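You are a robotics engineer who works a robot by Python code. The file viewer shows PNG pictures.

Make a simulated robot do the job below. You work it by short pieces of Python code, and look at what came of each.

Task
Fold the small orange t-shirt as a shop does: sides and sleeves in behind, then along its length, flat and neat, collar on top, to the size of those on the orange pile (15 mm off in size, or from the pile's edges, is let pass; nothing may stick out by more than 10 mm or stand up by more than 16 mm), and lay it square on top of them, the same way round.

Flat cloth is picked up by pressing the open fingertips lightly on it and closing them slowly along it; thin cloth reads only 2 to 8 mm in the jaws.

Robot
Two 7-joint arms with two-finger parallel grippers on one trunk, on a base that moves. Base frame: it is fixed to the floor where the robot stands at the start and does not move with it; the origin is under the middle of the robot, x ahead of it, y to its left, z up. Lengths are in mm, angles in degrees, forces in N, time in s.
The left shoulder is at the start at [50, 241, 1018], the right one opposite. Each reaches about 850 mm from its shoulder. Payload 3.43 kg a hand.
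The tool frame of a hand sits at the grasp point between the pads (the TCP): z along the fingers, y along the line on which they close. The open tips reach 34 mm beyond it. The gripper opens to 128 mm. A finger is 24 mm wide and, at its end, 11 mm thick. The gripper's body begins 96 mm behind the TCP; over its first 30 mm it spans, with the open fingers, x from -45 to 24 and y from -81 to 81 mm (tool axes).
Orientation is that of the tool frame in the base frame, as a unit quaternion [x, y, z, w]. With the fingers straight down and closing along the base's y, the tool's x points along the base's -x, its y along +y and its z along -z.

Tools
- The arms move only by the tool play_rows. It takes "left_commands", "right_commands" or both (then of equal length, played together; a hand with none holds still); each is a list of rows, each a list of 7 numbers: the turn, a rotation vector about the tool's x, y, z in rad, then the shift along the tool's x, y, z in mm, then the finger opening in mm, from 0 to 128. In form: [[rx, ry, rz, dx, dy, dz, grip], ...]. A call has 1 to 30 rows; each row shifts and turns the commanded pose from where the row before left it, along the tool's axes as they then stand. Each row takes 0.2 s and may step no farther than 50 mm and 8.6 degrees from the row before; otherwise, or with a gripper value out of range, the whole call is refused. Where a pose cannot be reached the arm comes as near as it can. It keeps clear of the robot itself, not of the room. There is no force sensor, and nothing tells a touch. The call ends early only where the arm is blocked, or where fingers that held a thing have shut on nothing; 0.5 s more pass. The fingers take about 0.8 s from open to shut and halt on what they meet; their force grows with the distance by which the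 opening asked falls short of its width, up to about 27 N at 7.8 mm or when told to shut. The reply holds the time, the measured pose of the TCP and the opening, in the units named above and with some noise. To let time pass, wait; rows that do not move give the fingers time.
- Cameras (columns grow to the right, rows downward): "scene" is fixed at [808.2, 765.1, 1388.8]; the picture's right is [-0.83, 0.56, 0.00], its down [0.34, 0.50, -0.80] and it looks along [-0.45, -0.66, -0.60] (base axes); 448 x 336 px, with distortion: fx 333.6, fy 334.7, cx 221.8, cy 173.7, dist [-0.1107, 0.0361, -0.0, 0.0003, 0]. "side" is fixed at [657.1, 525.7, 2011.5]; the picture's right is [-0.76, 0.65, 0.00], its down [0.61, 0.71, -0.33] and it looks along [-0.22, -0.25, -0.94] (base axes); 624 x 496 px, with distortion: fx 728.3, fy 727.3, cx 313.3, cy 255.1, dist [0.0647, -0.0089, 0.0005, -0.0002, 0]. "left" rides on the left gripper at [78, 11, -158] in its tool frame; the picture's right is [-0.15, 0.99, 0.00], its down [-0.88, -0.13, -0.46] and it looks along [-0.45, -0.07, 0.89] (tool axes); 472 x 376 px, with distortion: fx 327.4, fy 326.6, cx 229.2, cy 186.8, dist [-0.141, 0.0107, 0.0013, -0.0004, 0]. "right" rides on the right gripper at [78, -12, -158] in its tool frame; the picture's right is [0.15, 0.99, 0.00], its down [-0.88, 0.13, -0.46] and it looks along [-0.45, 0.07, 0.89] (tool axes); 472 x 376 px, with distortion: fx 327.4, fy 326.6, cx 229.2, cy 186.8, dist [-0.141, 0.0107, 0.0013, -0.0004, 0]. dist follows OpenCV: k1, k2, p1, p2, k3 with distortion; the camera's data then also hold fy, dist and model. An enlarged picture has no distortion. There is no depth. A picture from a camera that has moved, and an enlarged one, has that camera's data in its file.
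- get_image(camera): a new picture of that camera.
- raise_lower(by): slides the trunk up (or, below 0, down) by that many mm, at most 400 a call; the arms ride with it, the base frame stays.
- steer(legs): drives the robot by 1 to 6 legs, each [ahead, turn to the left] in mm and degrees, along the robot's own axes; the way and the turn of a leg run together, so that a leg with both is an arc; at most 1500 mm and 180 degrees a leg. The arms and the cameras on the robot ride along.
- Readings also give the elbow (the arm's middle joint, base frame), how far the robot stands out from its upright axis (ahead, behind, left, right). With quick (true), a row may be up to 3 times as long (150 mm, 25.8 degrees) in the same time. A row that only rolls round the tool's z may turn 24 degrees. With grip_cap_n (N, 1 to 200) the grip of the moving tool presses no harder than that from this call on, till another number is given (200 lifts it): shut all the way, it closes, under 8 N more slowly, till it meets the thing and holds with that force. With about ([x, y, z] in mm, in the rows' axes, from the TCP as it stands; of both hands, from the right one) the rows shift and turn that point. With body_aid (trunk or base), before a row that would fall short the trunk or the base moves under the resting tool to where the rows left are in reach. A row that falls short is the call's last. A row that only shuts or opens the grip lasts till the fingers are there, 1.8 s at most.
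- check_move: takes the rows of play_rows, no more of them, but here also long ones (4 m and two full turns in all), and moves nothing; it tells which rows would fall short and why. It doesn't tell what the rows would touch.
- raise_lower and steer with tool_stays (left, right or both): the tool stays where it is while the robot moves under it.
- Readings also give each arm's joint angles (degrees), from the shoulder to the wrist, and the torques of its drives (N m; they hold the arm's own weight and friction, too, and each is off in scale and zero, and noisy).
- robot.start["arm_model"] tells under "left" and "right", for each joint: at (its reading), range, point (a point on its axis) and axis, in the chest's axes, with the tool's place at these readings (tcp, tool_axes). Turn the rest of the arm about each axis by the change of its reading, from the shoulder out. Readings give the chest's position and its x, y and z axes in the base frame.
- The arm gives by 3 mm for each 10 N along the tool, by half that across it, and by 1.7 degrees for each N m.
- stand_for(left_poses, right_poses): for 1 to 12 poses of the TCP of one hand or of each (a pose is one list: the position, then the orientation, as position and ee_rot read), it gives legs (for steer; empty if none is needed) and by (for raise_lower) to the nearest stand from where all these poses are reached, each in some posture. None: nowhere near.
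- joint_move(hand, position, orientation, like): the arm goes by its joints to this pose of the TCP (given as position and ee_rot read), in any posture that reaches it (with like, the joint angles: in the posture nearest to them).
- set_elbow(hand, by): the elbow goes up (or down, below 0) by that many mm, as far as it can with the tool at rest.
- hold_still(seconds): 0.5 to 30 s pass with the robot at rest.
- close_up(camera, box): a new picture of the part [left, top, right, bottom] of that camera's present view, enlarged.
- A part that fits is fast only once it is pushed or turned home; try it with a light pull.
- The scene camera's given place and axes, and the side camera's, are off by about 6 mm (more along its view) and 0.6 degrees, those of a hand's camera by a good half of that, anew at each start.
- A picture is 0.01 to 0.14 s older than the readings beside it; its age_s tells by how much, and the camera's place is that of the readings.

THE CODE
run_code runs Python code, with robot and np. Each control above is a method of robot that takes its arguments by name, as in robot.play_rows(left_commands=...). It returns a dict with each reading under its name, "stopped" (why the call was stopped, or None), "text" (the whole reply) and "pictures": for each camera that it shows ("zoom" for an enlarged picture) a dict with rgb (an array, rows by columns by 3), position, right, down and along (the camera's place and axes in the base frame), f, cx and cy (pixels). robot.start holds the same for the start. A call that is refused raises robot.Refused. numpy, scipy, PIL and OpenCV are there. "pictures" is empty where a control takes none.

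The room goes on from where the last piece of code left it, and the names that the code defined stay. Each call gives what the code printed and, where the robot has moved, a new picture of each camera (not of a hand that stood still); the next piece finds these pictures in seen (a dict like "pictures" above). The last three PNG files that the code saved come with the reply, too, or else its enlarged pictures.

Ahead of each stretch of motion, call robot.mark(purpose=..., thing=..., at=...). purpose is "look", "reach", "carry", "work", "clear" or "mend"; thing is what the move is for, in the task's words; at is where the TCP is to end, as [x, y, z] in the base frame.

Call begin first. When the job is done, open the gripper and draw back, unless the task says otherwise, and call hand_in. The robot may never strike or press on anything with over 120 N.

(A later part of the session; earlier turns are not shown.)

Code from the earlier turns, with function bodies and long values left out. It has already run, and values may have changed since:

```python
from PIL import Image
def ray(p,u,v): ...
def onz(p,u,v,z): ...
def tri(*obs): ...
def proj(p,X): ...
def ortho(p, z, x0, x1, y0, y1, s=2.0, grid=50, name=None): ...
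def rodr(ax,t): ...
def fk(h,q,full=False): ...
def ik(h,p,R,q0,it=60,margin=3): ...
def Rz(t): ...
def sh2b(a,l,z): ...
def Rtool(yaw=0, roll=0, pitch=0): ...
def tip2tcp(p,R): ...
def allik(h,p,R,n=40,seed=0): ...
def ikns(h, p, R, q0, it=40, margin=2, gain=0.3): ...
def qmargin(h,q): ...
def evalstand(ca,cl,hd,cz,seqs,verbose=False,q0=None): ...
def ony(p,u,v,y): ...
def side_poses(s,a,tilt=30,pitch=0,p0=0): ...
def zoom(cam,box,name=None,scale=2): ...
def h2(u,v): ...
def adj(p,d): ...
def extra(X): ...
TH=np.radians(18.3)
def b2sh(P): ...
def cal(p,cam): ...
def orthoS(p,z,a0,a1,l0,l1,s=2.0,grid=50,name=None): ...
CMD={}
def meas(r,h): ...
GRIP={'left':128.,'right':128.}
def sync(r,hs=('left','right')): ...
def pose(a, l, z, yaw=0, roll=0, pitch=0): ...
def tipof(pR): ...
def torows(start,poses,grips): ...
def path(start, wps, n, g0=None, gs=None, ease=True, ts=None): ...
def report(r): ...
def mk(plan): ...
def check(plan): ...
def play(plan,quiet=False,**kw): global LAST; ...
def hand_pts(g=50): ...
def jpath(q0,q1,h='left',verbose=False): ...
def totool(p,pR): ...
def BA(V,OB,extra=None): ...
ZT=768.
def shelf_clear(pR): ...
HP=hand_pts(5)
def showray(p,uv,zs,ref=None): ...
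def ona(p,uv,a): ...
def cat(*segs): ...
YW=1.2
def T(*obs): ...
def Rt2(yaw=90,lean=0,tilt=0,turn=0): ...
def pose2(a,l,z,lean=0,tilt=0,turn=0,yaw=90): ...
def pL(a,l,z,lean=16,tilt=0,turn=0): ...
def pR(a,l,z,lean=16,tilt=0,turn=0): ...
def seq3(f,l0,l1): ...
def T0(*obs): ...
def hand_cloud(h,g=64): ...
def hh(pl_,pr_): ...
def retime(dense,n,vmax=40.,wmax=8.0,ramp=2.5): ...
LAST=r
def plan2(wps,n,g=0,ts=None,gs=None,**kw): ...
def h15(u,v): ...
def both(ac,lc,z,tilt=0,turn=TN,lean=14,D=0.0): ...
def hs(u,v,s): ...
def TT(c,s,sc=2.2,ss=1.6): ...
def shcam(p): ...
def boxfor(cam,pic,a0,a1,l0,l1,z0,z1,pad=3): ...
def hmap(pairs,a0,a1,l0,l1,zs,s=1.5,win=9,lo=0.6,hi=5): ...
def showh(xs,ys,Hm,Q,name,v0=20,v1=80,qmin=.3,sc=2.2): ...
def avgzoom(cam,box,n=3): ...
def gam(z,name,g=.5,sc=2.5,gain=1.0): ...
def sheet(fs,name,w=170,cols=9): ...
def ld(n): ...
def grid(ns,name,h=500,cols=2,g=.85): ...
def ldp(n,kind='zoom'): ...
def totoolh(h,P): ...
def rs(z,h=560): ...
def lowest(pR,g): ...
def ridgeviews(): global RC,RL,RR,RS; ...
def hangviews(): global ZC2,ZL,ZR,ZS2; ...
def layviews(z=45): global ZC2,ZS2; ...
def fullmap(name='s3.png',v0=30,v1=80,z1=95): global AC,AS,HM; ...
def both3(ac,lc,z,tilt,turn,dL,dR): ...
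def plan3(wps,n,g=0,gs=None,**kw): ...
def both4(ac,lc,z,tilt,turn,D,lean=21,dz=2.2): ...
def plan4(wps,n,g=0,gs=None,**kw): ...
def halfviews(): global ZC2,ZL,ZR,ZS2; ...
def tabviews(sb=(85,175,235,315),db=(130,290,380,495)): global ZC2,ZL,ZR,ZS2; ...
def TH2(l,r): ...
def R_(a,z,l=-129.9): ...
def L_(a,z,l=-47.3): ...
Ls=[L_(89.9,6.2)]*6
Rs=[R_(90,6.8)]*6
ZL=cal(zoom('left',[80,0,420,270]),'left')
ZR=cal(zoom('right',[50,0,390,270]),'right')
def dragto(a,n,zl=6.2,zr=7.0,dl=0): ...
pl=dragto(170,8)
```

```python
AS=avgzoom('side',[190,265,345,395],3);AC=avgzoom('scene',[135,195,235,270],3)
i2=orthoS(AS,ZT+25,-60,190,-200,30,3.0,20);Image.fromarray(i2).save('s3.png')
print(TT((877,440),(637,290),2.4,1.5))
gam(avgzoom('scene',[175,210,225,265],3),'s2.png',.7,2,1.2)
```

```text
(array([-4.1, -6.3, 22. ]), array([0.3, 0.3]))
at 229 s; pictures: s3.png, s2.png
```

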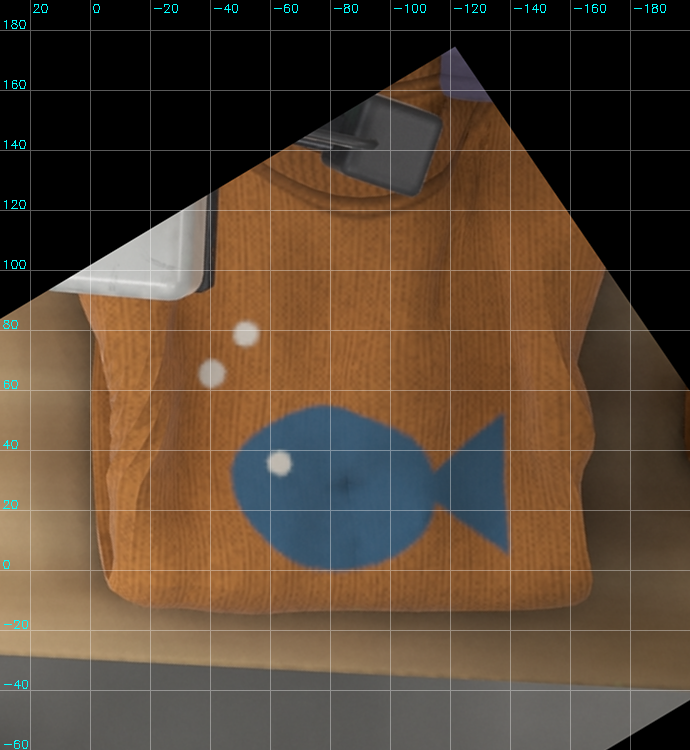

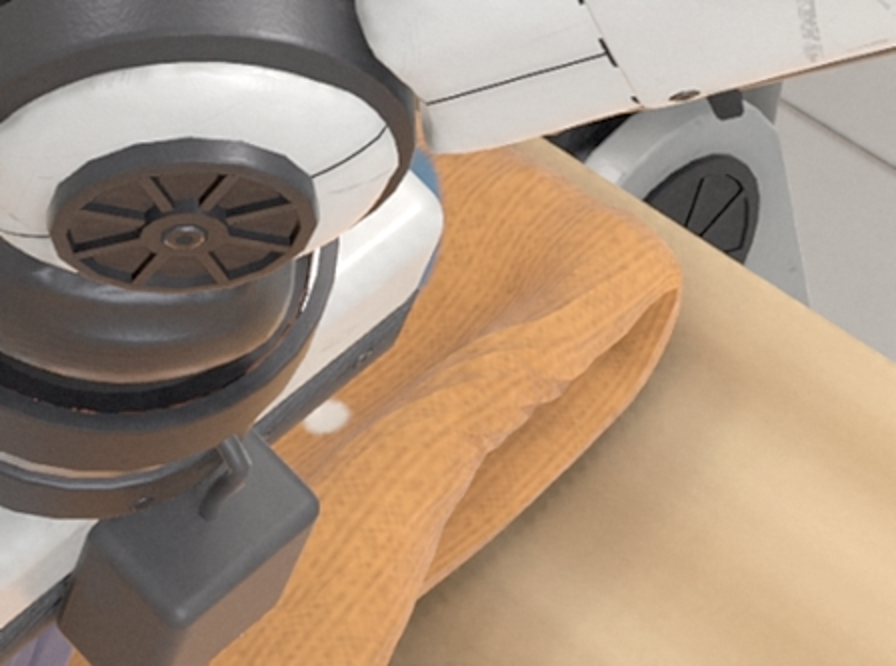

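```python
for a in (210,230,250,280,320,360,400):
    S={'left':[pL(a,-47.3,6,20,0,-2)],'right':[pR(a,-129.9,7,20,0,-2)]}
    print(a,round(shelf_clear(S['left'][0])),[evalstand(*st,S) for st in [(-357,-140,-4.8,1199),(-357,-140,-4.8,1070),(-273,-140,5,1070)]])
```

```text
210 101 [{'left': (0, 531, 531, 26), 'right': (0, 584, 584, 20)}, {'left': (0, 505, 505, 25), 'right': (0, 560, 560, 25)}, {'left': (0, 463, 463, 24), 'right': (0, 439, 439, 19)}]
230 81 [{'left': (0, 550, 550, 27), 'right': (0, 602, 602, 15)}, {'left': (0, 524, 524, 27), 'right': (0, 579, 579, 22)}, {'left': (0, 483, 483, 26), 'right': (0, 458, 458, 21)}]
250 61 [{'left': (0, 569, 569, 29), 'right': (9, 620, 620, 12)}, {'left': (0, 544, 544, 28), 'right': (0, 598, 598, 16)}, {'left': (0, 503, 503, 27), 'right': (0, 476, 476, 22)}]
280 31 [{'left': (0, 598, 598, 30), 'right': (36, 648, 648, 12)}, {'left': (0, 574, 574, 29), 'right': (15, 627, 627, 12)}, {'left': (0, 532, 532, 28), 'right': (0, 505, 505, 24)}]
320 0 [{'left': (24, 636, 636, 17), 'right': (72, 686, 686, 13)}, {'left': (1, 614, 614, 3), 'right': (51, 666, 666, 13)}, {'left': (0, 572, 572, 31), 'right': (0, 543, 543, 27)}]
360 0 [{'left': (60, 674, 674, 17), 'right': (109, 723, 723, 14)}, {'left': (40, 654, 654, 17), 'right': (88, 704, 704, 13)}, {'left': (0, 612, 612, 5), 'right': (0, 581, 581, 29)}]
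400 0 [{'left': (98, 713, 713, 17), 'right': (147, 761, 761, 15)}, {'left': (77, 693, 693, 17), 'right': (127, 743, 743, 14)}, {'left': (38, 652, 652, 17), 'right': (8, 620, 620, 17)}]
at 229 s; pictures: none, as the robot has not moved
```

```python
def cornerpose(h,a,l,z,lean,tilt,turn=-2):
    # near-outer corner of the shut fingertips at (a,l,z)
    f=pL if h=='left' else pR
    p,R=f(0,0,0,lean,tilt,turn);p0,R0=f(0,0,0,lean,5,turn)
    P=np.array([[x,y,34] for x in(-12,12) for y in(-11,11)]);i=b2sh(p0+P@R0.T)[:,2].argmin()
    c=b2sh(p+R@P[i]);c[2]-=ZT
    return f(a-c[0],l-c[1],z-c[2],lean,tilt,turn)
def corner(h):
    p,R=CMD[h];f=pL if h=='left' else pR;p0,R0=f(0,0,0,20,5,-2)
    P=np.array([[x,y,34] for x in(-12,12) for y in(-11,11)]);i=b2sh(p0+P@R0.T)[:,2].argmin()
    c=b2sh(p+R@P[i]);c[2]-=ZT;return c
cL,cR=corner('left'),corner('right');print(cL,cR)
def dragplan(a0,a1,t0,t1,n,zl,zr,ll,lr,da=-.2,z0=None):
    u=np.arange(1,n+1)/n;u=u-0.75*np.sin(2*np.pi*u)/(2*np.pi)
    c0={h:corner(h) for h in CMD};out={}
    for h,tg in (('left',np.array([a1,ll,zl])),('right',np.array([a1+da,lr,zr]))):
        out[h]=([cornerpose(h,*(c0[h]+(tg-c0[h])*x),20,t0+(t1-t0)*x) for x in u],[0]*n)
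    return out
pl=dragplan(cL[0],260,0,18,10,1.6,2.4,cL[1],cR[1])
rr=check(pl);print(min(shelf_clear(p) for p in pl['left'][0]),min(hh(a,b) for a,b in zip(pl['left'][0],pl['right'][0])))
if 'every row is in reach' in rr['text']:
    robot.mark(purpose='mend',thing='small orange t-shirt',at=[float(x) for x in pl['left'][0][-1][0]])
    play(pl)
    tabviews((85,175,235,315),(130,290,380,495))
```

```text
[159.4  -35.65   2.1 ] [ 157.61 -140.79    2.9 ]
left_commands 10 max step 15.1 3.1
right_commands 10 max step 15.4 3.1
every row is in reach
116.95943922455314 43
left tip [268.8 -48.2   9.3] err [ 0.1 -0.9  0.4] rot [-0.  -0.  -0.3] gap 0.0 q [ 70.  35. -92.  73. -98.  47. -53.] tq [12.17, 1.6, 8.19, 1.43, -0.15, -0.49, 0.02]
right tip [ 268.8 -131.2   10.4] err [-0.6 -1.3  0.7] rot [-0.1 -0.  -0.2] gap 0.0 q [  81.    1. -115.   51.  -79.   38.  -47.] tq [14.83, -0.94, 3.84, -1.72, -0.06, -0.18, 0.03]
clock 231.4 stopped None chest [208.3, 61.9, 1199.5] [205.9, 61.2, 13.5]
at 232 s; pictures: scene, right, left, side, s1.png, s2.png, s3.png
```

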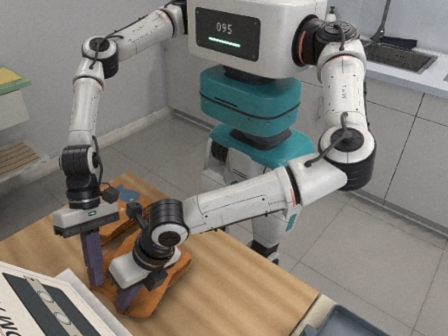

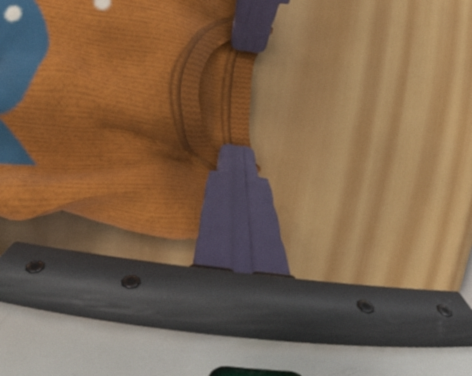

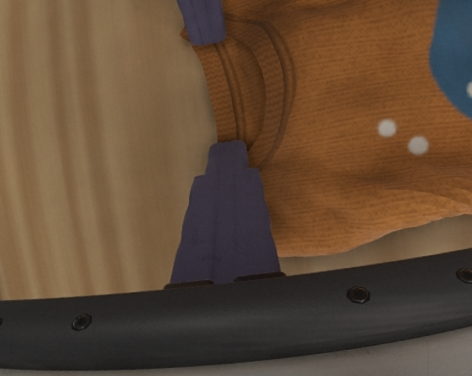

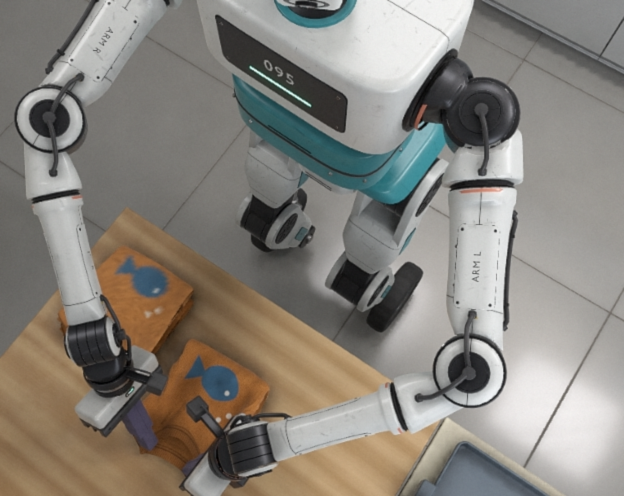

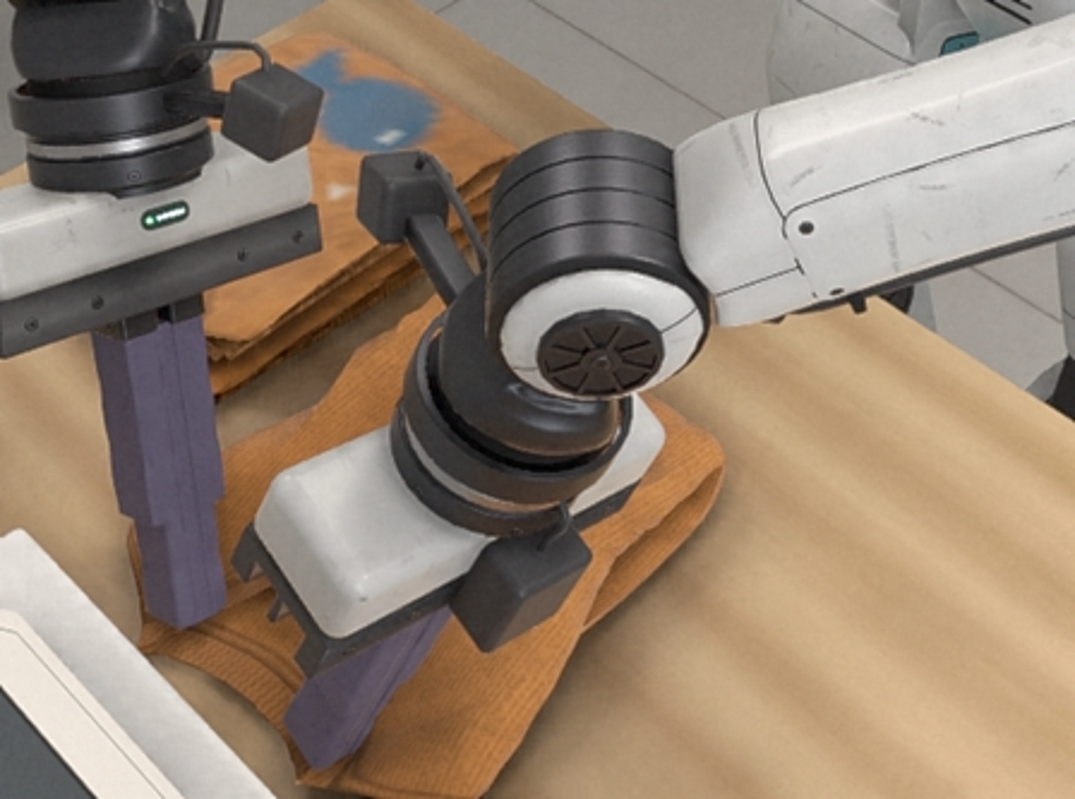

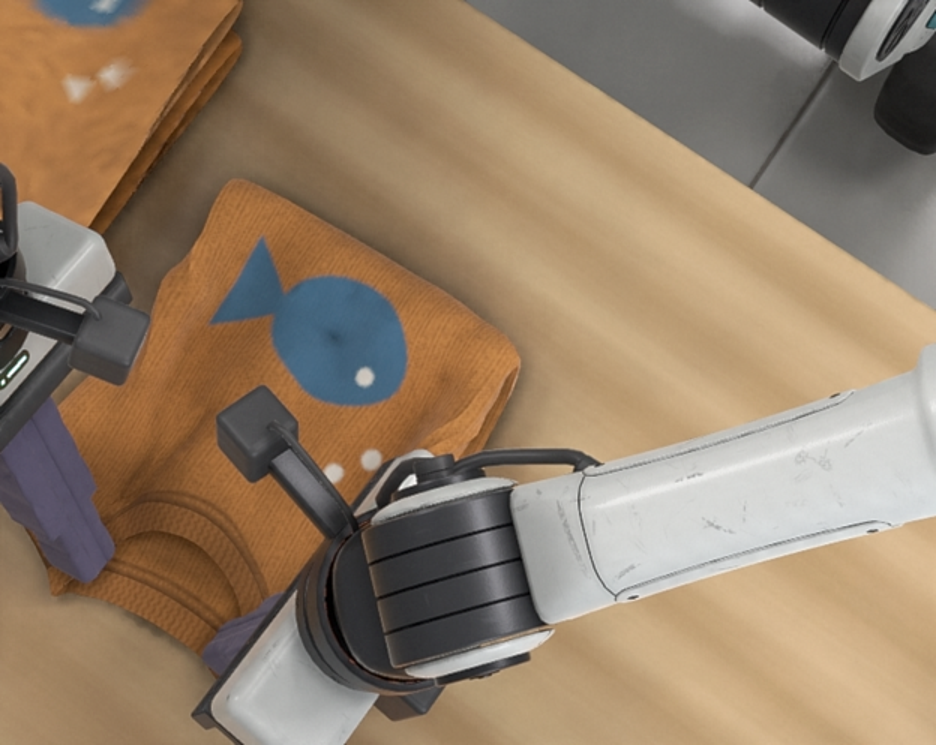

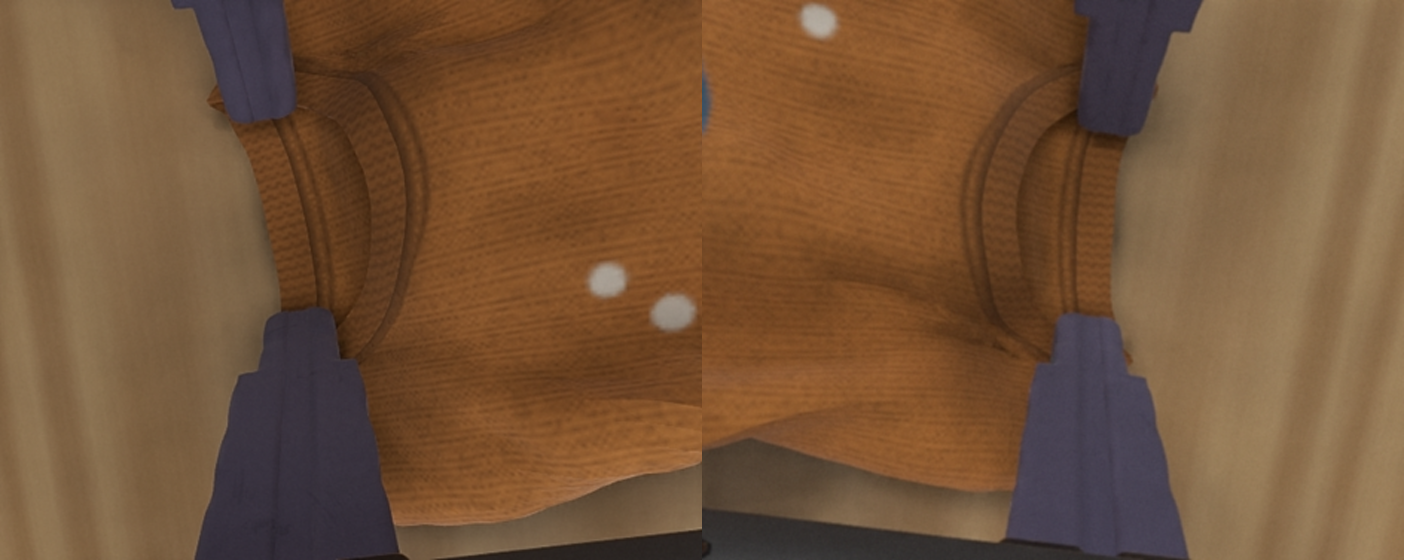

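```python
AS=avgzoom('side',[150,325,290,445],3);AC=avgzoom('scene',[125,215,200,300],3)
i2=orthoS(AS,ZT+22,60,290,-200,30,3.0,20);Image.fromarray(i2).save('s3.png')
print(TT((722,466),(519,366),2.4,1.5))
gam(avgzoom('scene',[145,240,200,300],3),'s2.png',.7,2,1.2)
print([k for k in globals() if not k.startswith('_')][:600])
```

```text
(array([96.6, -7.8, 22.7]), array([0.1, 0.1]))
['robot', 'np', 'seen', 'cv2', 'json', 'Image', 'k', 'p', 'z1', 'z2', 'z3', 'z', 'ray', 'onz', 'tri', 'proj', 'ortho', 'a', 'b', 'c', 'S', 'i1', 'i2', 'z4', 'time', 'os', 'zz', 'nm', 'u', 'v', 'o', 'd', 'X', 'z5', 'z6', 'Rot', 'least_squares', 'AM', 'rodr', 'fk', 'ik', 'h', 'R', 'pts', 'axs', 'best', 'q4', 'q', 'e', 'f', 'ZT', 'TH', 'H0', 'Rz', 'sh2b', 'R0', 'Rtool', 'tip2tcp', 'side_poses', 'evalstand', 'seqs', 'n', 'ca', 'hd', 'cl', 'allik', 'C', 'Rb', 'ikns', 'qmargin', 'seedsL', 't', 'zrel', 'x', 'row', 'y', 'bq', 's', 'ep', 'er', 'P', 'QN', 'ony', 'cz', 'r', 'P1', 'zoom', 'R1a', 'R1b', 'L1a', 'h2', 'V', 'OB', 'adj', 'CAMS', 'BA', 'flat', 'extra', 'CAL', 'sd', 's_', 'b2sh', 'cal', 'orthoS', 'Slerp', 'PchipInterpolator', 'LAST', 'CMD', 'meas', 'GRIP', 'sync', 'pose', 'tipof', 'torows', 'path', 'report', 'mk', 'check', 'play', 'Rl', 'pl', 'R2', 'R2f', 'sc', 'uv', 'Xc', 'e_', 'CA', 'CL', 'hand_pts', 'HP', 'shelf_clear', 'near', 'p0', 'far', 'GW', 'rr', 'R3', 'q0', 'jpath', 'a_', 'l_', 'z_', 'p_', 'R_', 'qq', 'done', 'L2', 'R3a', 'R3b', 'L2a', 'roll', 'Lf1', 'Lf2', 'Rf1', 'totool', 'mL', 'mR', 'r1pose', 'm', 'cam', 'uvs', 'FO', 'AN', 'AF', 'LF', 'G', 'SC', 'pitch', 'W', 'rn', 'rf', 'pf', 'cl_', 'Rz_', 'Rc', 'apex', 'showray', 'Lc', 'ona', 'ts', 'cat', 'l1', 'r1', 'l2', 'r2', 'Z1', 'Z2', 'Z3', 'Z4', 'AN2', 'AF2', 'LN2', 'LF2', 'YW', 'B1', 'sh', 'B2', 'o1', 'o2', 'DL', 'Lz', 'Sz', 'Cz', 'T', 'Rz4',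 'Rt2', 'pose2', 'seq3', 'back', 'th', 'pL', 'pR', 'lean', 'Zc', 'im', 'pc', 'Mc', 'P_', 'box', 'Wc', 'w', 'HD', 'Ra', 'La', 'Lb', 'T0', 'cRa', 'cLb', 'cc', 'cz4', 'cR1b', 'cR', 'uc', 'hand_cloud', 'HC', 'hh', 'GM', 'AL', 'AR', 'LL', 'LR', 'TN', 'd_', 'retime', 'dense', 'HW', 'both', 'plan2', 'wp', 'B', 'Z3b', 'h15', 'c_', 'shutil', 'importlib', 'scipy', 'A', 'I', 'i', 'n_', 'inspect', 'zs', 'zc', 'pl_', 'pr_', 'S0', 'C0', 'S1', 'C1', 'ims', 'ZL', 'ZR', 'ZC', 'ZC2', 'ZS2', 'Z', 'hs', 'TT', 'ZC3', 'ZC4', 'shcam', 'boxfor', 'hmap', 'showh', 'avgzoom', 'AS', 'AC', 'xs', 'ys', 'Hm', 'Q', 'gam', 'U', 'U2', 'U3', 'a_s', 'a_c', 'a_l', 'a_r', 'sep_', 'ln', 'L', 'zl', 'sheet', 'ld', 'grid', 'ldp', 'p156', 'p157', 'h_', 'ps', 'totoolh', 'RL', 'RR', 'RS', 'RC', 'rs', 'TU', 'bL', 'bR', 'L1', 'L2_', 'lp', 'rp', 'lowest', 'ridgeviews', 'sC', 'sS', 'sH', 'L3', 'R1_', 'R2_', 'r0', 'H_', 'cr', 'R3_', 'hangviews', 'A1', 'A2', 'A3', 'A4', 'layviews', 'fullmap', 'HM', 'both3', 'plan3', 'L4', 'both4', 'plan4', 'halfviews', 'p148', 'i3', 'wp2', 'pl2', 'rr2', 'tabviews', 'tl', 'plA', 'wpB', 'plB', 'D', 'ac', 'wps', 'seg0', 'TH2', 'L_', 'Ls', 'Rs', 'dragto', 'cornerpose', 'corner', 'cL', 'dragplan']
at 232 s; pictures: s3.png, s2.png
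```

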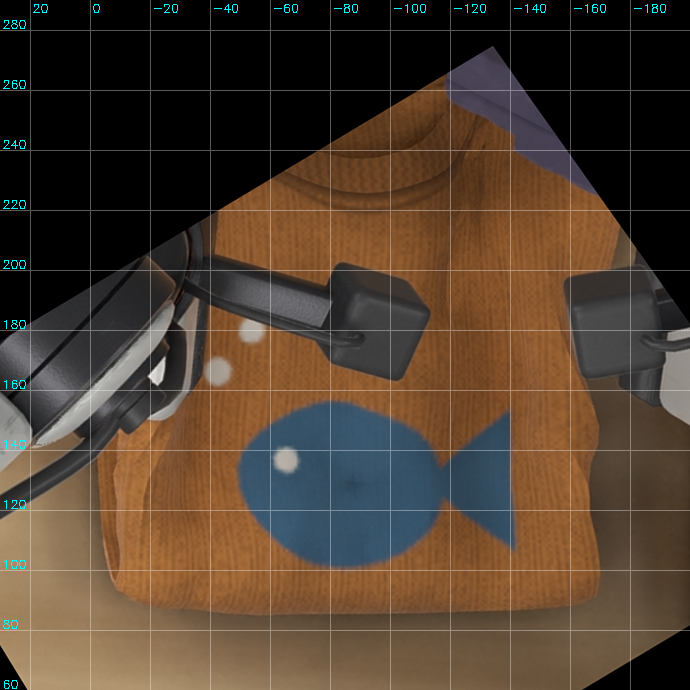

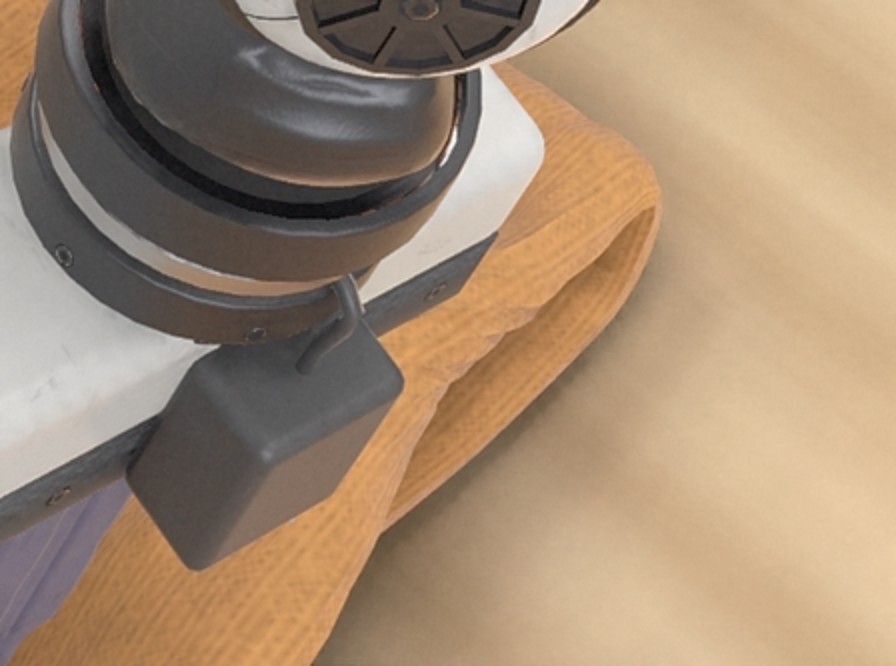

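```python
print({h:tipof(CMD[h]).round(1) for h in CMD},GRIP)
def lowpose(h,a,l,z,lean,tilt,turn=0,g=0):
    # tip centre at (a,l), lowest corner at height z
    f=pL if h=='left' else pR
    p=f(a,l,0,lean,tilt,turn);return f(a,l,z-lowest(p,g)[2],lean,tilt,turn)
st=(-357,-140,-4.8,1199)
for ll,lr in [(0,20),(0,35),(10,25),(20,20),(20,30),(10,35)]:
    out=[]
    for (aL,tL),(aR,zR,tR) in [((268,18),(95,15,25)),((275,15),(140,85,15)),((300,15),(195,115,15)),((345,22),(230,105,22)),((390,30),(255,85,25))]:
        L=lowpose('left',aL,-85,0,ll,tL);Rr=pR(aR,-92,zR,lr,tR,0)
        e=evalstand(*st,{'left':[L],'right':[Rr]})
        out.append((int(hh(L,Rr)),int(shelf_clear(L)),e['left'][0],e['right'][0]))
    print(ll,lr,out)
print(YW if 'YW' in globals() else None)
for n in ['B1','B2','Lf1','Lf2','Rf1','AN','AF','AN2','AF2','LN2','LF2']:
    v=globals()[n];print(n,type(v),str(v)[:150].replace('\n',' '))
```

```text
{'left': array([268.8, -47.2,   8.9]), 'right': array([ 269.4, -129.8,    9.7])} {'left': 0, 'right': 0}
0 20 [(19, 156, 0, 0), (4, 149, 0, 0), (5, 142, 0, 0), (6, 136, 0, 0), (5, 133, 0, 0)]
0 35 [(37, 156, 0, 0), (8, 149, 0, 0), (4, 142, 0, 0), (3, 136, 0, 0), (4, 133, 0, 0)]
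10 25 [(49, 137, 0, 0), (10, 130, 0, 0), (7, 112, 0, 0), (6, 104, 0, 0), (4, 101, 0, 0)]
20 20 [(56, 128, 0, 0), (15, 118, 0, 0), (8, 96, 0, 0), (6, 85, 0, 0), (9, 81, 0, 0)]
20 30 [(60, 128, 0, 0), (22, 118, 0, 0), (18, 96, 0, 0), (20, 85, 0, 0), (17, 81, 0, 0)]
10 35 [(51, 137, 0, 0), (12, 130, 0, 0), (11, 112, 0, 0), (11, 104, 0, 0), (8, 101, 0, 0)]
1.2
B1 <class 'dict'> {'position': array([ 657.1,  525.7, 2011.5]), 'right': array([-0.76,  0.65,  0.  ]), 'down': array([ 0.61,  0.71, -0.33]), 'along': array([-0.22, -0.2
B2 <class 'dict'> {'position': array([ 657.1,  525.7, 2011.5]), 'right': array([-0.76,  0.65,  0.  ]), 'down': array([ 0.61,  0.71, -0.33]), 'along': array([-0.22, -0.2
Lf1 <class 'dict'> {'position': array([ 384.2,  442.6, 1165.4]), 'right': array([-0.17,  0.99,  0.  ]), 'down': array([0.88, 0.15, 0.45]), 'along': array([ 0.45,  0.08, 
Lf2 <class 'dict'> {'position': array([ 384.2,  442.6, 1165.4]), 'right': array([-0.17,  0.99,  0.  ]), 'down': array([0.88, 0.15, 0.45]), 'along': array([ 0.45,  0.08, 
Rf1 <class 'dict'> {'position': array([ 786.3,  303.4, 1029.8]), 'right': array([-0.45,  0.89,  0.  ]), 'down': array([0.79, 0.4 , 0.46]), 'along': array([ 0.41,  0.21, 
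AN <class 'float'> 16.0
AF <class 'float'> 352.0
AN2 <class 'float'> 12.0
AF2 <class 'float'> 346.0
LN2 <class 'float'> 16.0
LF2 <class 'float'> 23.5
at 232 s; pictures: none, as the robot has not moved
```

```python
for ll,lr in [(10,20),(15,25),(20,25),(25,25)]:
  for tRs,tLs in [((30,35,38,38,38),(12,8,8,15,22)),((30,35,45,45,45),(12,8,8,15,22))]:
    out=[]
    for (aL,tL),(aR,zR,tR) in zip(zip((268,275,300,345,385),tLs),zip((95,140,195,230,250),(15,85,115,105,90),tRs)):
        L=lowpose('left',aL,-80,0,ll,tL);Rr=pR(aR,-94,zR,lr,tR,0)
        e=evalstand(*st,{'left':[L],'right':[Rr]})
        out.append((int(hh(L,Rr)),int(shelf_clear(L)),e['left'][0],e['right'][0],e['right'][3]))
    print(ll,lr,tRs[2],out)
```

```text
10 20 38 [(65, 124, 0, 0, 17), (9, 102, 0, 0, 23), (14, 82, 0, 0, 23), (15, 76, 0, 0, 21), (13, 74, 1, 0, 19)]
10 20 45 [(65, 124, 0, 0, 17), (9, 102, 0, 0, 23), (12, 82, 0, 0, 14), (12, 76, 0, 0, 16), (16, 74, 1, 0, 16)]
15 25 38 [(71, 116, 0, 0, 12), (15, 90, 0, 0, 18), (23, 67, 0, 0, 25), (20, 60, 0, 0, 25), (18, 56, 0, 0, 25)]
15 25 45 [(71, 116, 0, 0, 12), (15, 90, 0, 0, 18), (22, 67, 0, 0, 10), (22, 60, 0, 0, 13), (22, 56, 0, 0, 14)]
20 25 38 [(76, 110, 0, 0, 12), (25, 83, 0, 0, 18), (30, 60, 0, 0, 25), (28, 51, 0, 0, 25), (27, 46, 0, 0, 25)]
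20 25 45 [(76, 110, 0, 0, 12), (25, 83, 0, 0, 18), (34, 60, 0, 0, 10), (31, 51, 0, 0, 13), (30, 46, 0, 0, 14)]
25 25 38 [(82, 106, 0, 0, 12), (35, 79, 0, 0, 18), (40, 54, 0, 0, 25), (39, 44, 0, 0, 25), (38, 39, 5, 0, 25)]
25 25 45 [(82, 106, 0, 0, 12), (35, 79, 0, 0, 18), (43, 54, 0, 0, 10), (41, 44, 0, 0, 13), (40, 39, 5, 0, 14)]
at 232 s; pictures: none, as the robot has not moved
```

```python
print({h:np.round(LAST[h]['joints'] if h in LAST and 'joints' in LAST[h] else 0) for h in CMD} if False else [k for k in LAST.keys()])
print(robot.start['arm_model']['left'])
def axes(p):
    return {n:np.round(Rz(-TH)@p[1][:,i],2) for i,n in enumerate('xyz')}
print(axes(pose(0,0,0,0,0,20)),axes(pose(0,0,0,180,0,20)),axes(pose2(0,0,0,0,20,0,180)),axes(pL(0,0,0,0,20,0)),sep='\n')
q0={'left':[70,35,-92,73,-98,47,-53],'right':[81,1,-115,51,-79,38,-47]}
seq=[pose2(268,-88,20,0,15,0,y) for y in (90,120,150,180)]+[pose2(a,-88,7,0,t,0,180) for a,t in((268,10),(300,12),(345,18),(390,25),(410,30))]
print(evalstand(*st,{'left':seq},True,q0))
```

```text
['stopped', 'text', 'clock', 'left_position', 'left_ee_rot', 'left_finger_gap', 'left_joint angles', 'left_joint torques', 'left_elbow', 'right_position', 'right_ee_rot', 'right_finger_gap', 'right_joint angles', 'right_joint torques', 'right_elbow', "left joints allow a turn about the tool's z of", "right joints allow a turn about the tool's z of", 'trunk travel left (down, up)', 'robot x, y, heading', 'stands out', 'chest position', 'chest axes', 'pictures']
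{'at': [9.08, 131.59, 23.37, 109.66, -38.78, 101.22, -149.27], 'range': [[-66.0, 170.0], [-23.0, 147.0], [-147.0, 147.0], [2.0, 144.0], [-164.0, 164.0], [-115.0, 115.0], [-172.0, 172.0]], 'point': [[50.0, 176.7, 0.0], [50.0, 241.1, 0.0], [40.3, 310.7, 61.0], [34.7, 467.7, 212.0], [119.6, 432.1, 245.7], [292.0, 330.2, 284.8], [291.8, 330.2, 229.8]], 'axis': [[0.0, -1.0, 0.0], [0.9875, 0.0, 0.1578], [0.1048, -0.7479, -0.6555], [0.5001, 0.6094, -0.6153], [-0.8448, 0.4996, -0.1917], [0.5092, 0.8607, -0.0007], [0.0028, -0.0008, 1.0]], 'slides': [False, False, False, False, False, False, False], 'tcp': [291.3, 330.3, 48.8], 'tool_axes': [[-1.0, -0.002, 0.0028], [-0.002, 1.0, 0.0008], [-0.0028, 0.0008, -1.0]]}
{'x': array([-0.94, -0.  , -0.34]), 'y': array([0., 1., 0.]), 'z': array([ 0.34, -0.  , -0.94])}
{'x': array([ 0.94, -0.  ,  0.34]), 'y': array([-0., -1., -0.]), 'z': array([ 0.34, -0.  , -0.94])}
{'x': array([ 0.94, -0.  ,  0.34]), 'y': array([-0., -1., -0.]), 'z': array([ 0.34, -0.  , -0.94])}
{'x': array([-0., -1., -0.]), 'y': array([-0.94,  0.  , -0.34]), 'z': array([ 0.34, -0.  , -0.94])}
left [ 610.  103. -378.] [  78.   15.  -98.   63. -109.   66.  -31.] 0.0 0.0 540 [347. 305. -67.]
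left [ 610.  103. -378.] [  76.   16.  -96.   63. -111.   67.   -2.] 0.0 0.0 540 [345. 305. -73.]
left [ 610.  103. -378.] [  75.   16.  -94.   63. -112.   68.   28.] 0.0 0.0 540 [344. 306. -78.]
left [ 610.  103. -378.] [  74.   16.  -92.   63. -114.   69.   58.] 0.0 0.0 540 [342. 306. -83.]
left [ 613.  104. -391.] [  74.   12.  -92.   53. -108.   70.   50.] 0.0 0.0 563 [345. 284. -86.]
left [ 643.  106. -391.] [  74.    7.  -91.   42. -107.   67.   44.] 0.0 0.0 584 [348. 258. -85.]
left [ 685.  110. -392.] [  74.    0.  -91.   27. -108.   60.   37.] 0.0 0.0 602 [348. 222. -87.]
left [ 726.  113. -393.] [  73.   -3.  -95.   19. -107.   51.   35.] 9.8 0.1 619 [344. 203. -92.]
left [ 743.  115. -395.] [  71.  -11.  -98.    4. -101.   44.   28.] 16.4 0.2 621 [334. 165. -99.]
{'left': (16, 540, 621, 2)}
at 232 s; pictures: none, as the robot has not moved
```

```python
def dual(wl,wr,n,gl,gr,**kw):
    dense={'left':path(CMD['left'],wl,400,GRIP['left'],gl,ease=False),'right':path(CMD['right'],wr,400,GRIP['right'],gr,ease=False)}
    return retime(dense,n,**kw)
def hhmin(pl):
    n=len(next(iter(pl.values()))[0])
    A=pl['left'][0] if 'left' in pl else [CMD['left']]*n;B=pl['right'][0] if 'right' in pl else [CMD['right']]*n
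    return min(hh(a,b) for a,b in zip(A,B))
wl=[pL(266,-44,30,20,18,-2),pose2(225,-5,75,-22,18,0,80),pose2(140,50,90,-24,18,0,50),pose2(80,75,80,-25,18,0,25)]
wr=[pR(266,-131,32,20,18,-2),pR(225,-128,66,19,18,-1),pR(150,-108,72,12,20,0),pR(101,-88,42,3,22,0)]
pl=dual(wl,wr,14,[0,20,60,76],[0,14,36,42])
rr=check(pl);print(hhmin(pl),min(shelf_clear(p) for p in pl['left'][0]))
Rs=[pR(102,-88,12,0,22,0),pR(130,-88,75,0,15,0),pR(205,-88,115,0,8,0),pR(230,-88,110,5,10,0)]
print([hh(wl[-1],r) for r in Rs],evalstand(*st,{'right':Rs}))
Ls=[pose2(a,-88,z,0,t,0,0) for a,z,t in[(150,40,30),(185,10,30),(120,10,18),(60,10,5),(0,10,0)]]
print(evalstand(*st,{'left':Ls},True,{'left':[70,35,-92,73,-98,47,-100]}),[hh(Ls[1],r) for r in Rs[2:]])
```

```text
left_commands 14 max step 33.3 6.9
right_commands 14 max step 22.8 2.6
every row is in reach
45 97.41838970820977
[54, 59, 115, 136] {'right': (0, 473, 582, 5)}
left [ 484.   93. -362.] [  81.   26. -110.  109. -138.   74.  -79.] 0.0 0.0 387 [331. 362. -51.]
left [ 519.   96. -392.] [  78.   24. -111.   99. -138.   68.  -83.] 0.0 0.0 427 [333. 352. -66.]
left [ 461.   91. -389.] [  79.   26. -108.  104. -125.   71.  -87.] 0.0 0.0 407 [330. 361. -61.]
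left [ 408.   86. -387.] [  79.   27. -105.  105. -111.   73.  -92.] 0.0 0.0 402 [328. 365. -61.]
left [ 351.   82. -387.] [  77.   28. -105.  112. -109.   75.  -87.] 0.0 0.0 373 [325. 369. -68.]
{'left': (0, 373, 427, 26)} [3, 21]
at 232 s; pictures: scene, side
```

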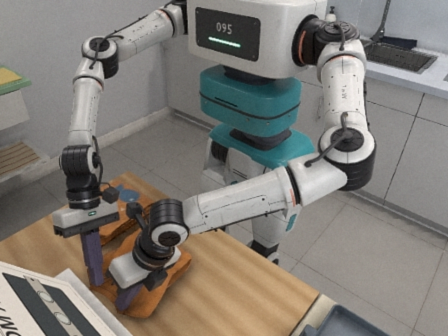

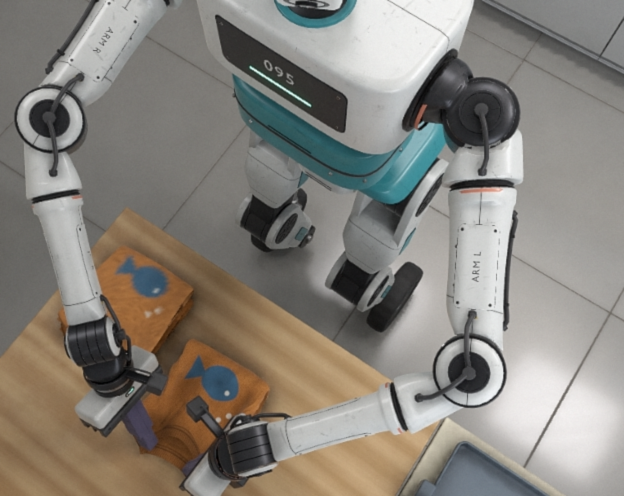

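```python
for lean in (0,10,18):
  for tR,aR in ((0,215),(5,215),(5,230)):
    Rr=pR(aR,-90,112,lean,tR,0)
    print(lean,tR,aR,evalstand(*st,{'right':[pR(102,-90,12,lean,22,0),Rr]}),[int(hh(pose2(182,-86,12,0,t,0,0),Rr)) for t in(30,36,42,48)])
for t in (36,42,48):
    p=pose2(182,-86,12,0,t,0,0);W=b2sh(p[0]+HP@p[1].T);print(t,evalstand(*st,{'left':[p]}),(W[W[:,0]<120][:,2].min()-ZT).round())
```

```text
0 0 215 {'right': (64, 472, 619, 2)} [12, 26, 40, 54]
0 5 215 {'right': (0, 472, 599, 3)} [11, 23, 37, 50]
0 5 230 {'right': (4, 472, 612, 2)} [25, 38, 51, 65]
10 0 215 {'right': (0, 447, 599, 8)} [12, 25, 39, 53]
10 5 215 {'right': (0, 447, 578, 11)} [13, 24, 37, 50]
10 5 230 {'right': (0, 447, 591, 10)} [25, 38, 52, 65]
18 0 215 {'right': (0, 434, 585, 15)} [15, 26, 40, 53]
18 5 215 {'right': (0, 434, 565, 15)} [16, 25, 37, 50]
18 5 230 {'right': (0, 434, 579, 15)} [27, 39, 52, 65]
36 {'left': (0, 412, 412, 14)} 102.0
42 {'left': (0, 405, 405, 12)} 66.0
48 {'left': (0, 402, 402, 8)} 59.0
at 232 s; pictures: none, as the robot has not moved
```

```python
wr=[pR(266,-131,32,20,18,-2),pR(225,-126,66,19,18,-1),pR(150,-102,72,15,20,0),pR(101,-84,46,12,22,0)]
wl=[pL(266,-44,30,20,18,-2),pose2(228,-5,75,-22,19,0,80),pose2(160,50,90,-23,22,0,52),pose2(110,72,80,-22,26,0,25)]
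pl=dual(wl,wr,14,[0,20,60,76],[0,14,36,42])
rr=check(pl);print(hhmin(pl),min(shelf_clear(p) for p in pl['left'][0]))
if 'every row is in reach' in rr['text'] and hhmin(pl)>=24:
    robot.mark(purpose='mend',thing='small orange t-shirt',at=[float(x) for x in pl['right'][0][-1][0]])
    play(pl)
    tabviews((85,175,235,315),(130,290,380,495))
```

```text
left_commands 14 max step 34.9 7.0
right_commands 14 max step 23.9 1.2
every row is in reach
45 97.24822054497076
left tip [109.7  72.8  79.1] err [-0.4  0.8 -1. ] rot [-0.1 -0.3  0.1] gap 75.9 q [  72.   79.  -98.  124. -118.   39. -101.] tq [6.22, 3.91, 8.86, 2.52, -0.14, -0.69, 0.08]
right tip [ 99.7 -84.9  44.2] err [-1.3 -1.  -1.8] rot [-0.  -0.   0.2] gap 40.0 q [ 102.   -4. -129.   98. -115.   42.   21.] tq [12.9, 0.6, 4.92, -1.47, -0.27, 0.11, 0.03]
clock 234.6 stopped None chest [209.0, 62.2, 1199.4] [206.0, 61.2, 13.5]
at 235 s; pictures: scene, right, left, side, s1.png, s2.png, s3.png
```

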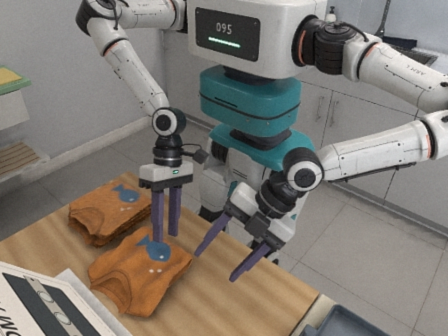

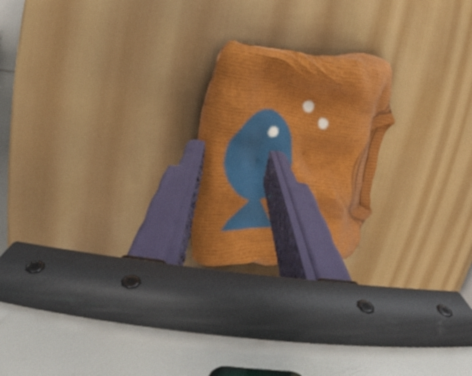

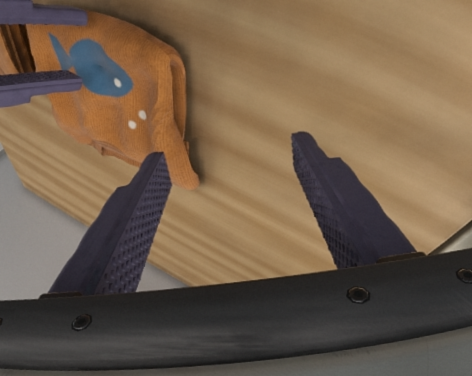

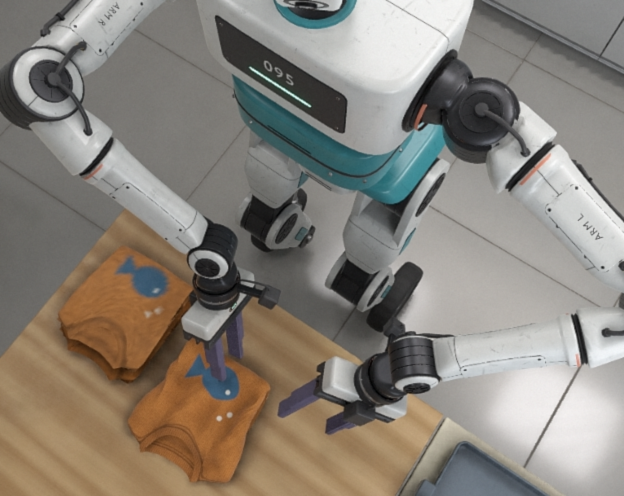

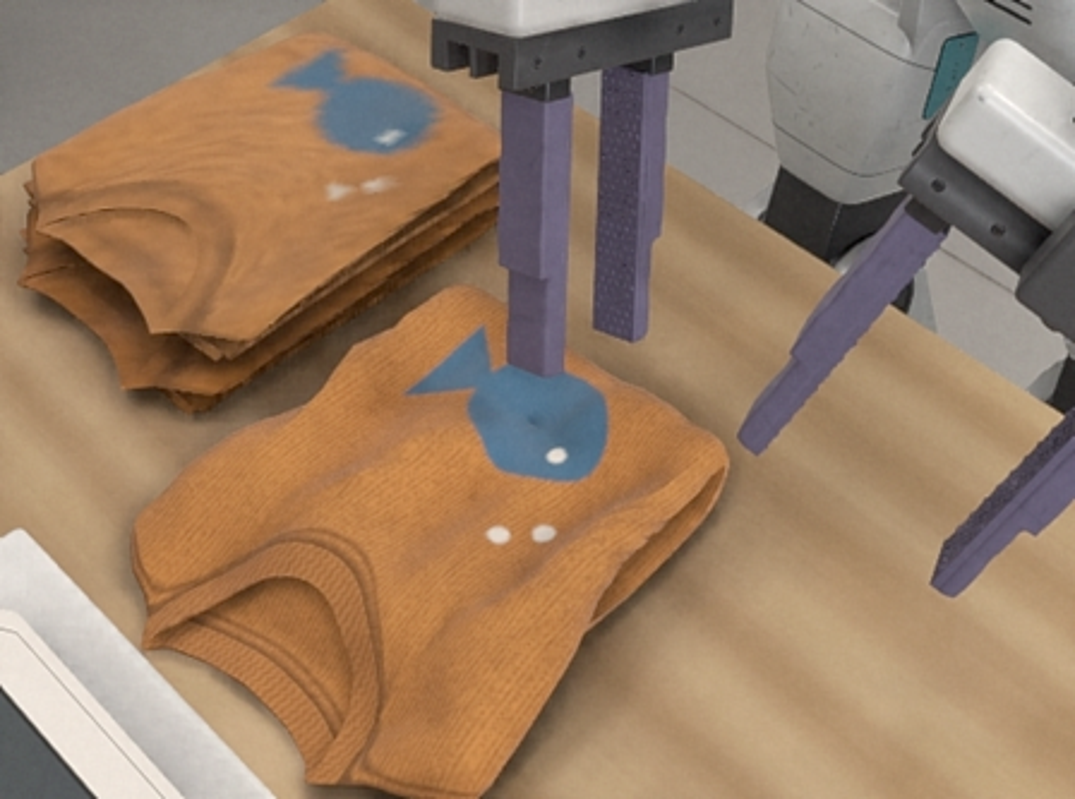

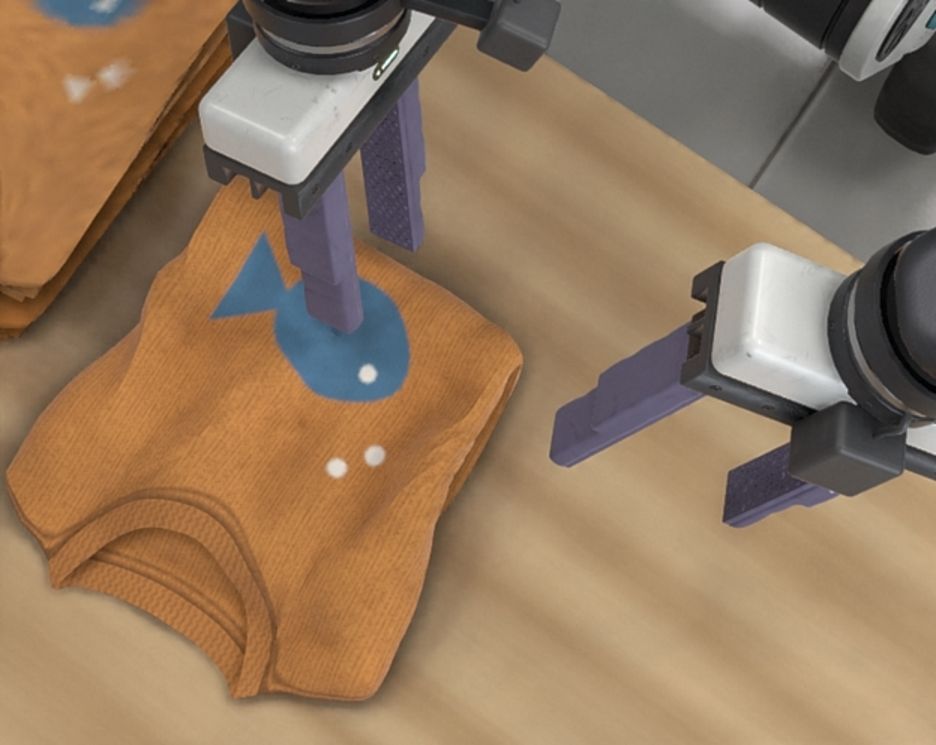

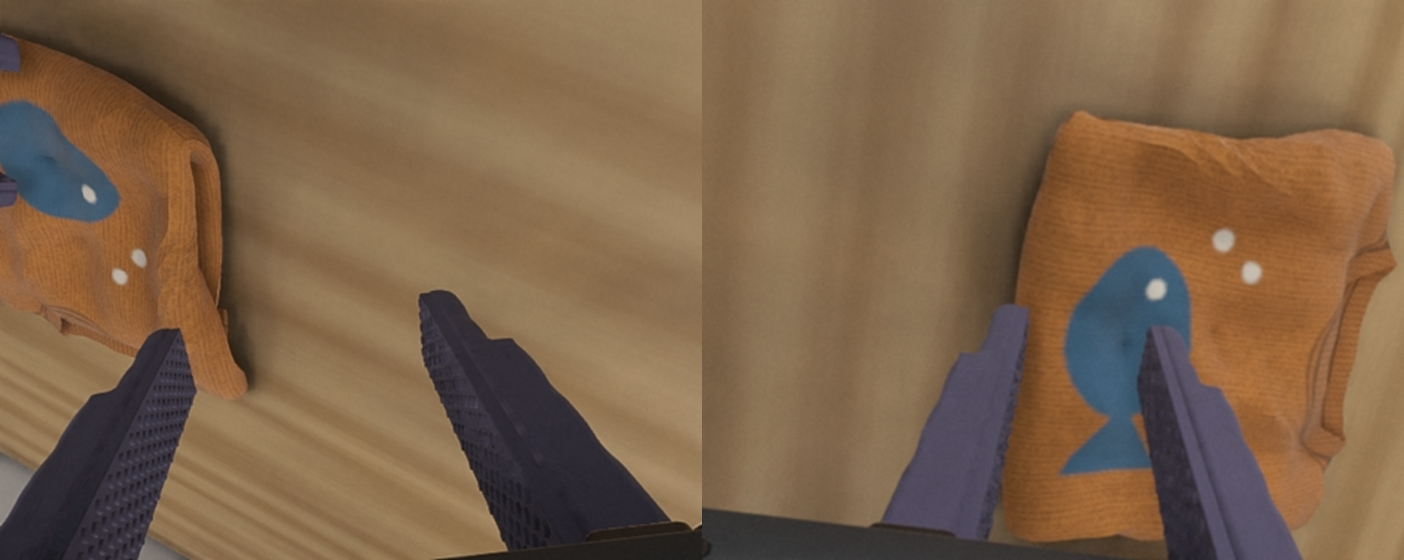

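```python
Zs=avgzoom('left',[150,110,230,200],3);gam(Zs,'s1.png',.6,2,1.3)
AS=avgzoom('side',[125,330,285,490],3);AC=avgzoom('scene',[95,220,200,325],3)
xs,ys,Hm,Q,_=hmap([(AS,AC)],60,300,-205,30,np.arange(-2,60,1.),win=11)
i1=showh(xs,ys,Hm,Q,None,0,50,.25,2.0);i2=orthoS(AS,ZT+18,60,300,-205,30,3.0,20)
h_=min(i1.shape[0],i2.shape[0]);Image.fromarray(np.hstack([i1[:h_],i2[:h_]])).save('s3.png')
k=702/472
print(b2sh(onz(ZL,*hs(226,311,k),ZT+4)))
for v in (250,300,350,400,450):
    pass
print([b2sh(onz(ZR,*hs(u-702,v,k),ZT+12)).round(1) for u,v in[(1022,240),(1016,290),(1003,500)]])
```

```text
[193.86  -2.18 772.  ]
[array([ 81.5, -53.6, 780. ]), array([ 81.6, -72. , 780. ]), array([  87.2, -158.3,  780. ])]
at 235 s; pictures: s1.png, s3.png
```

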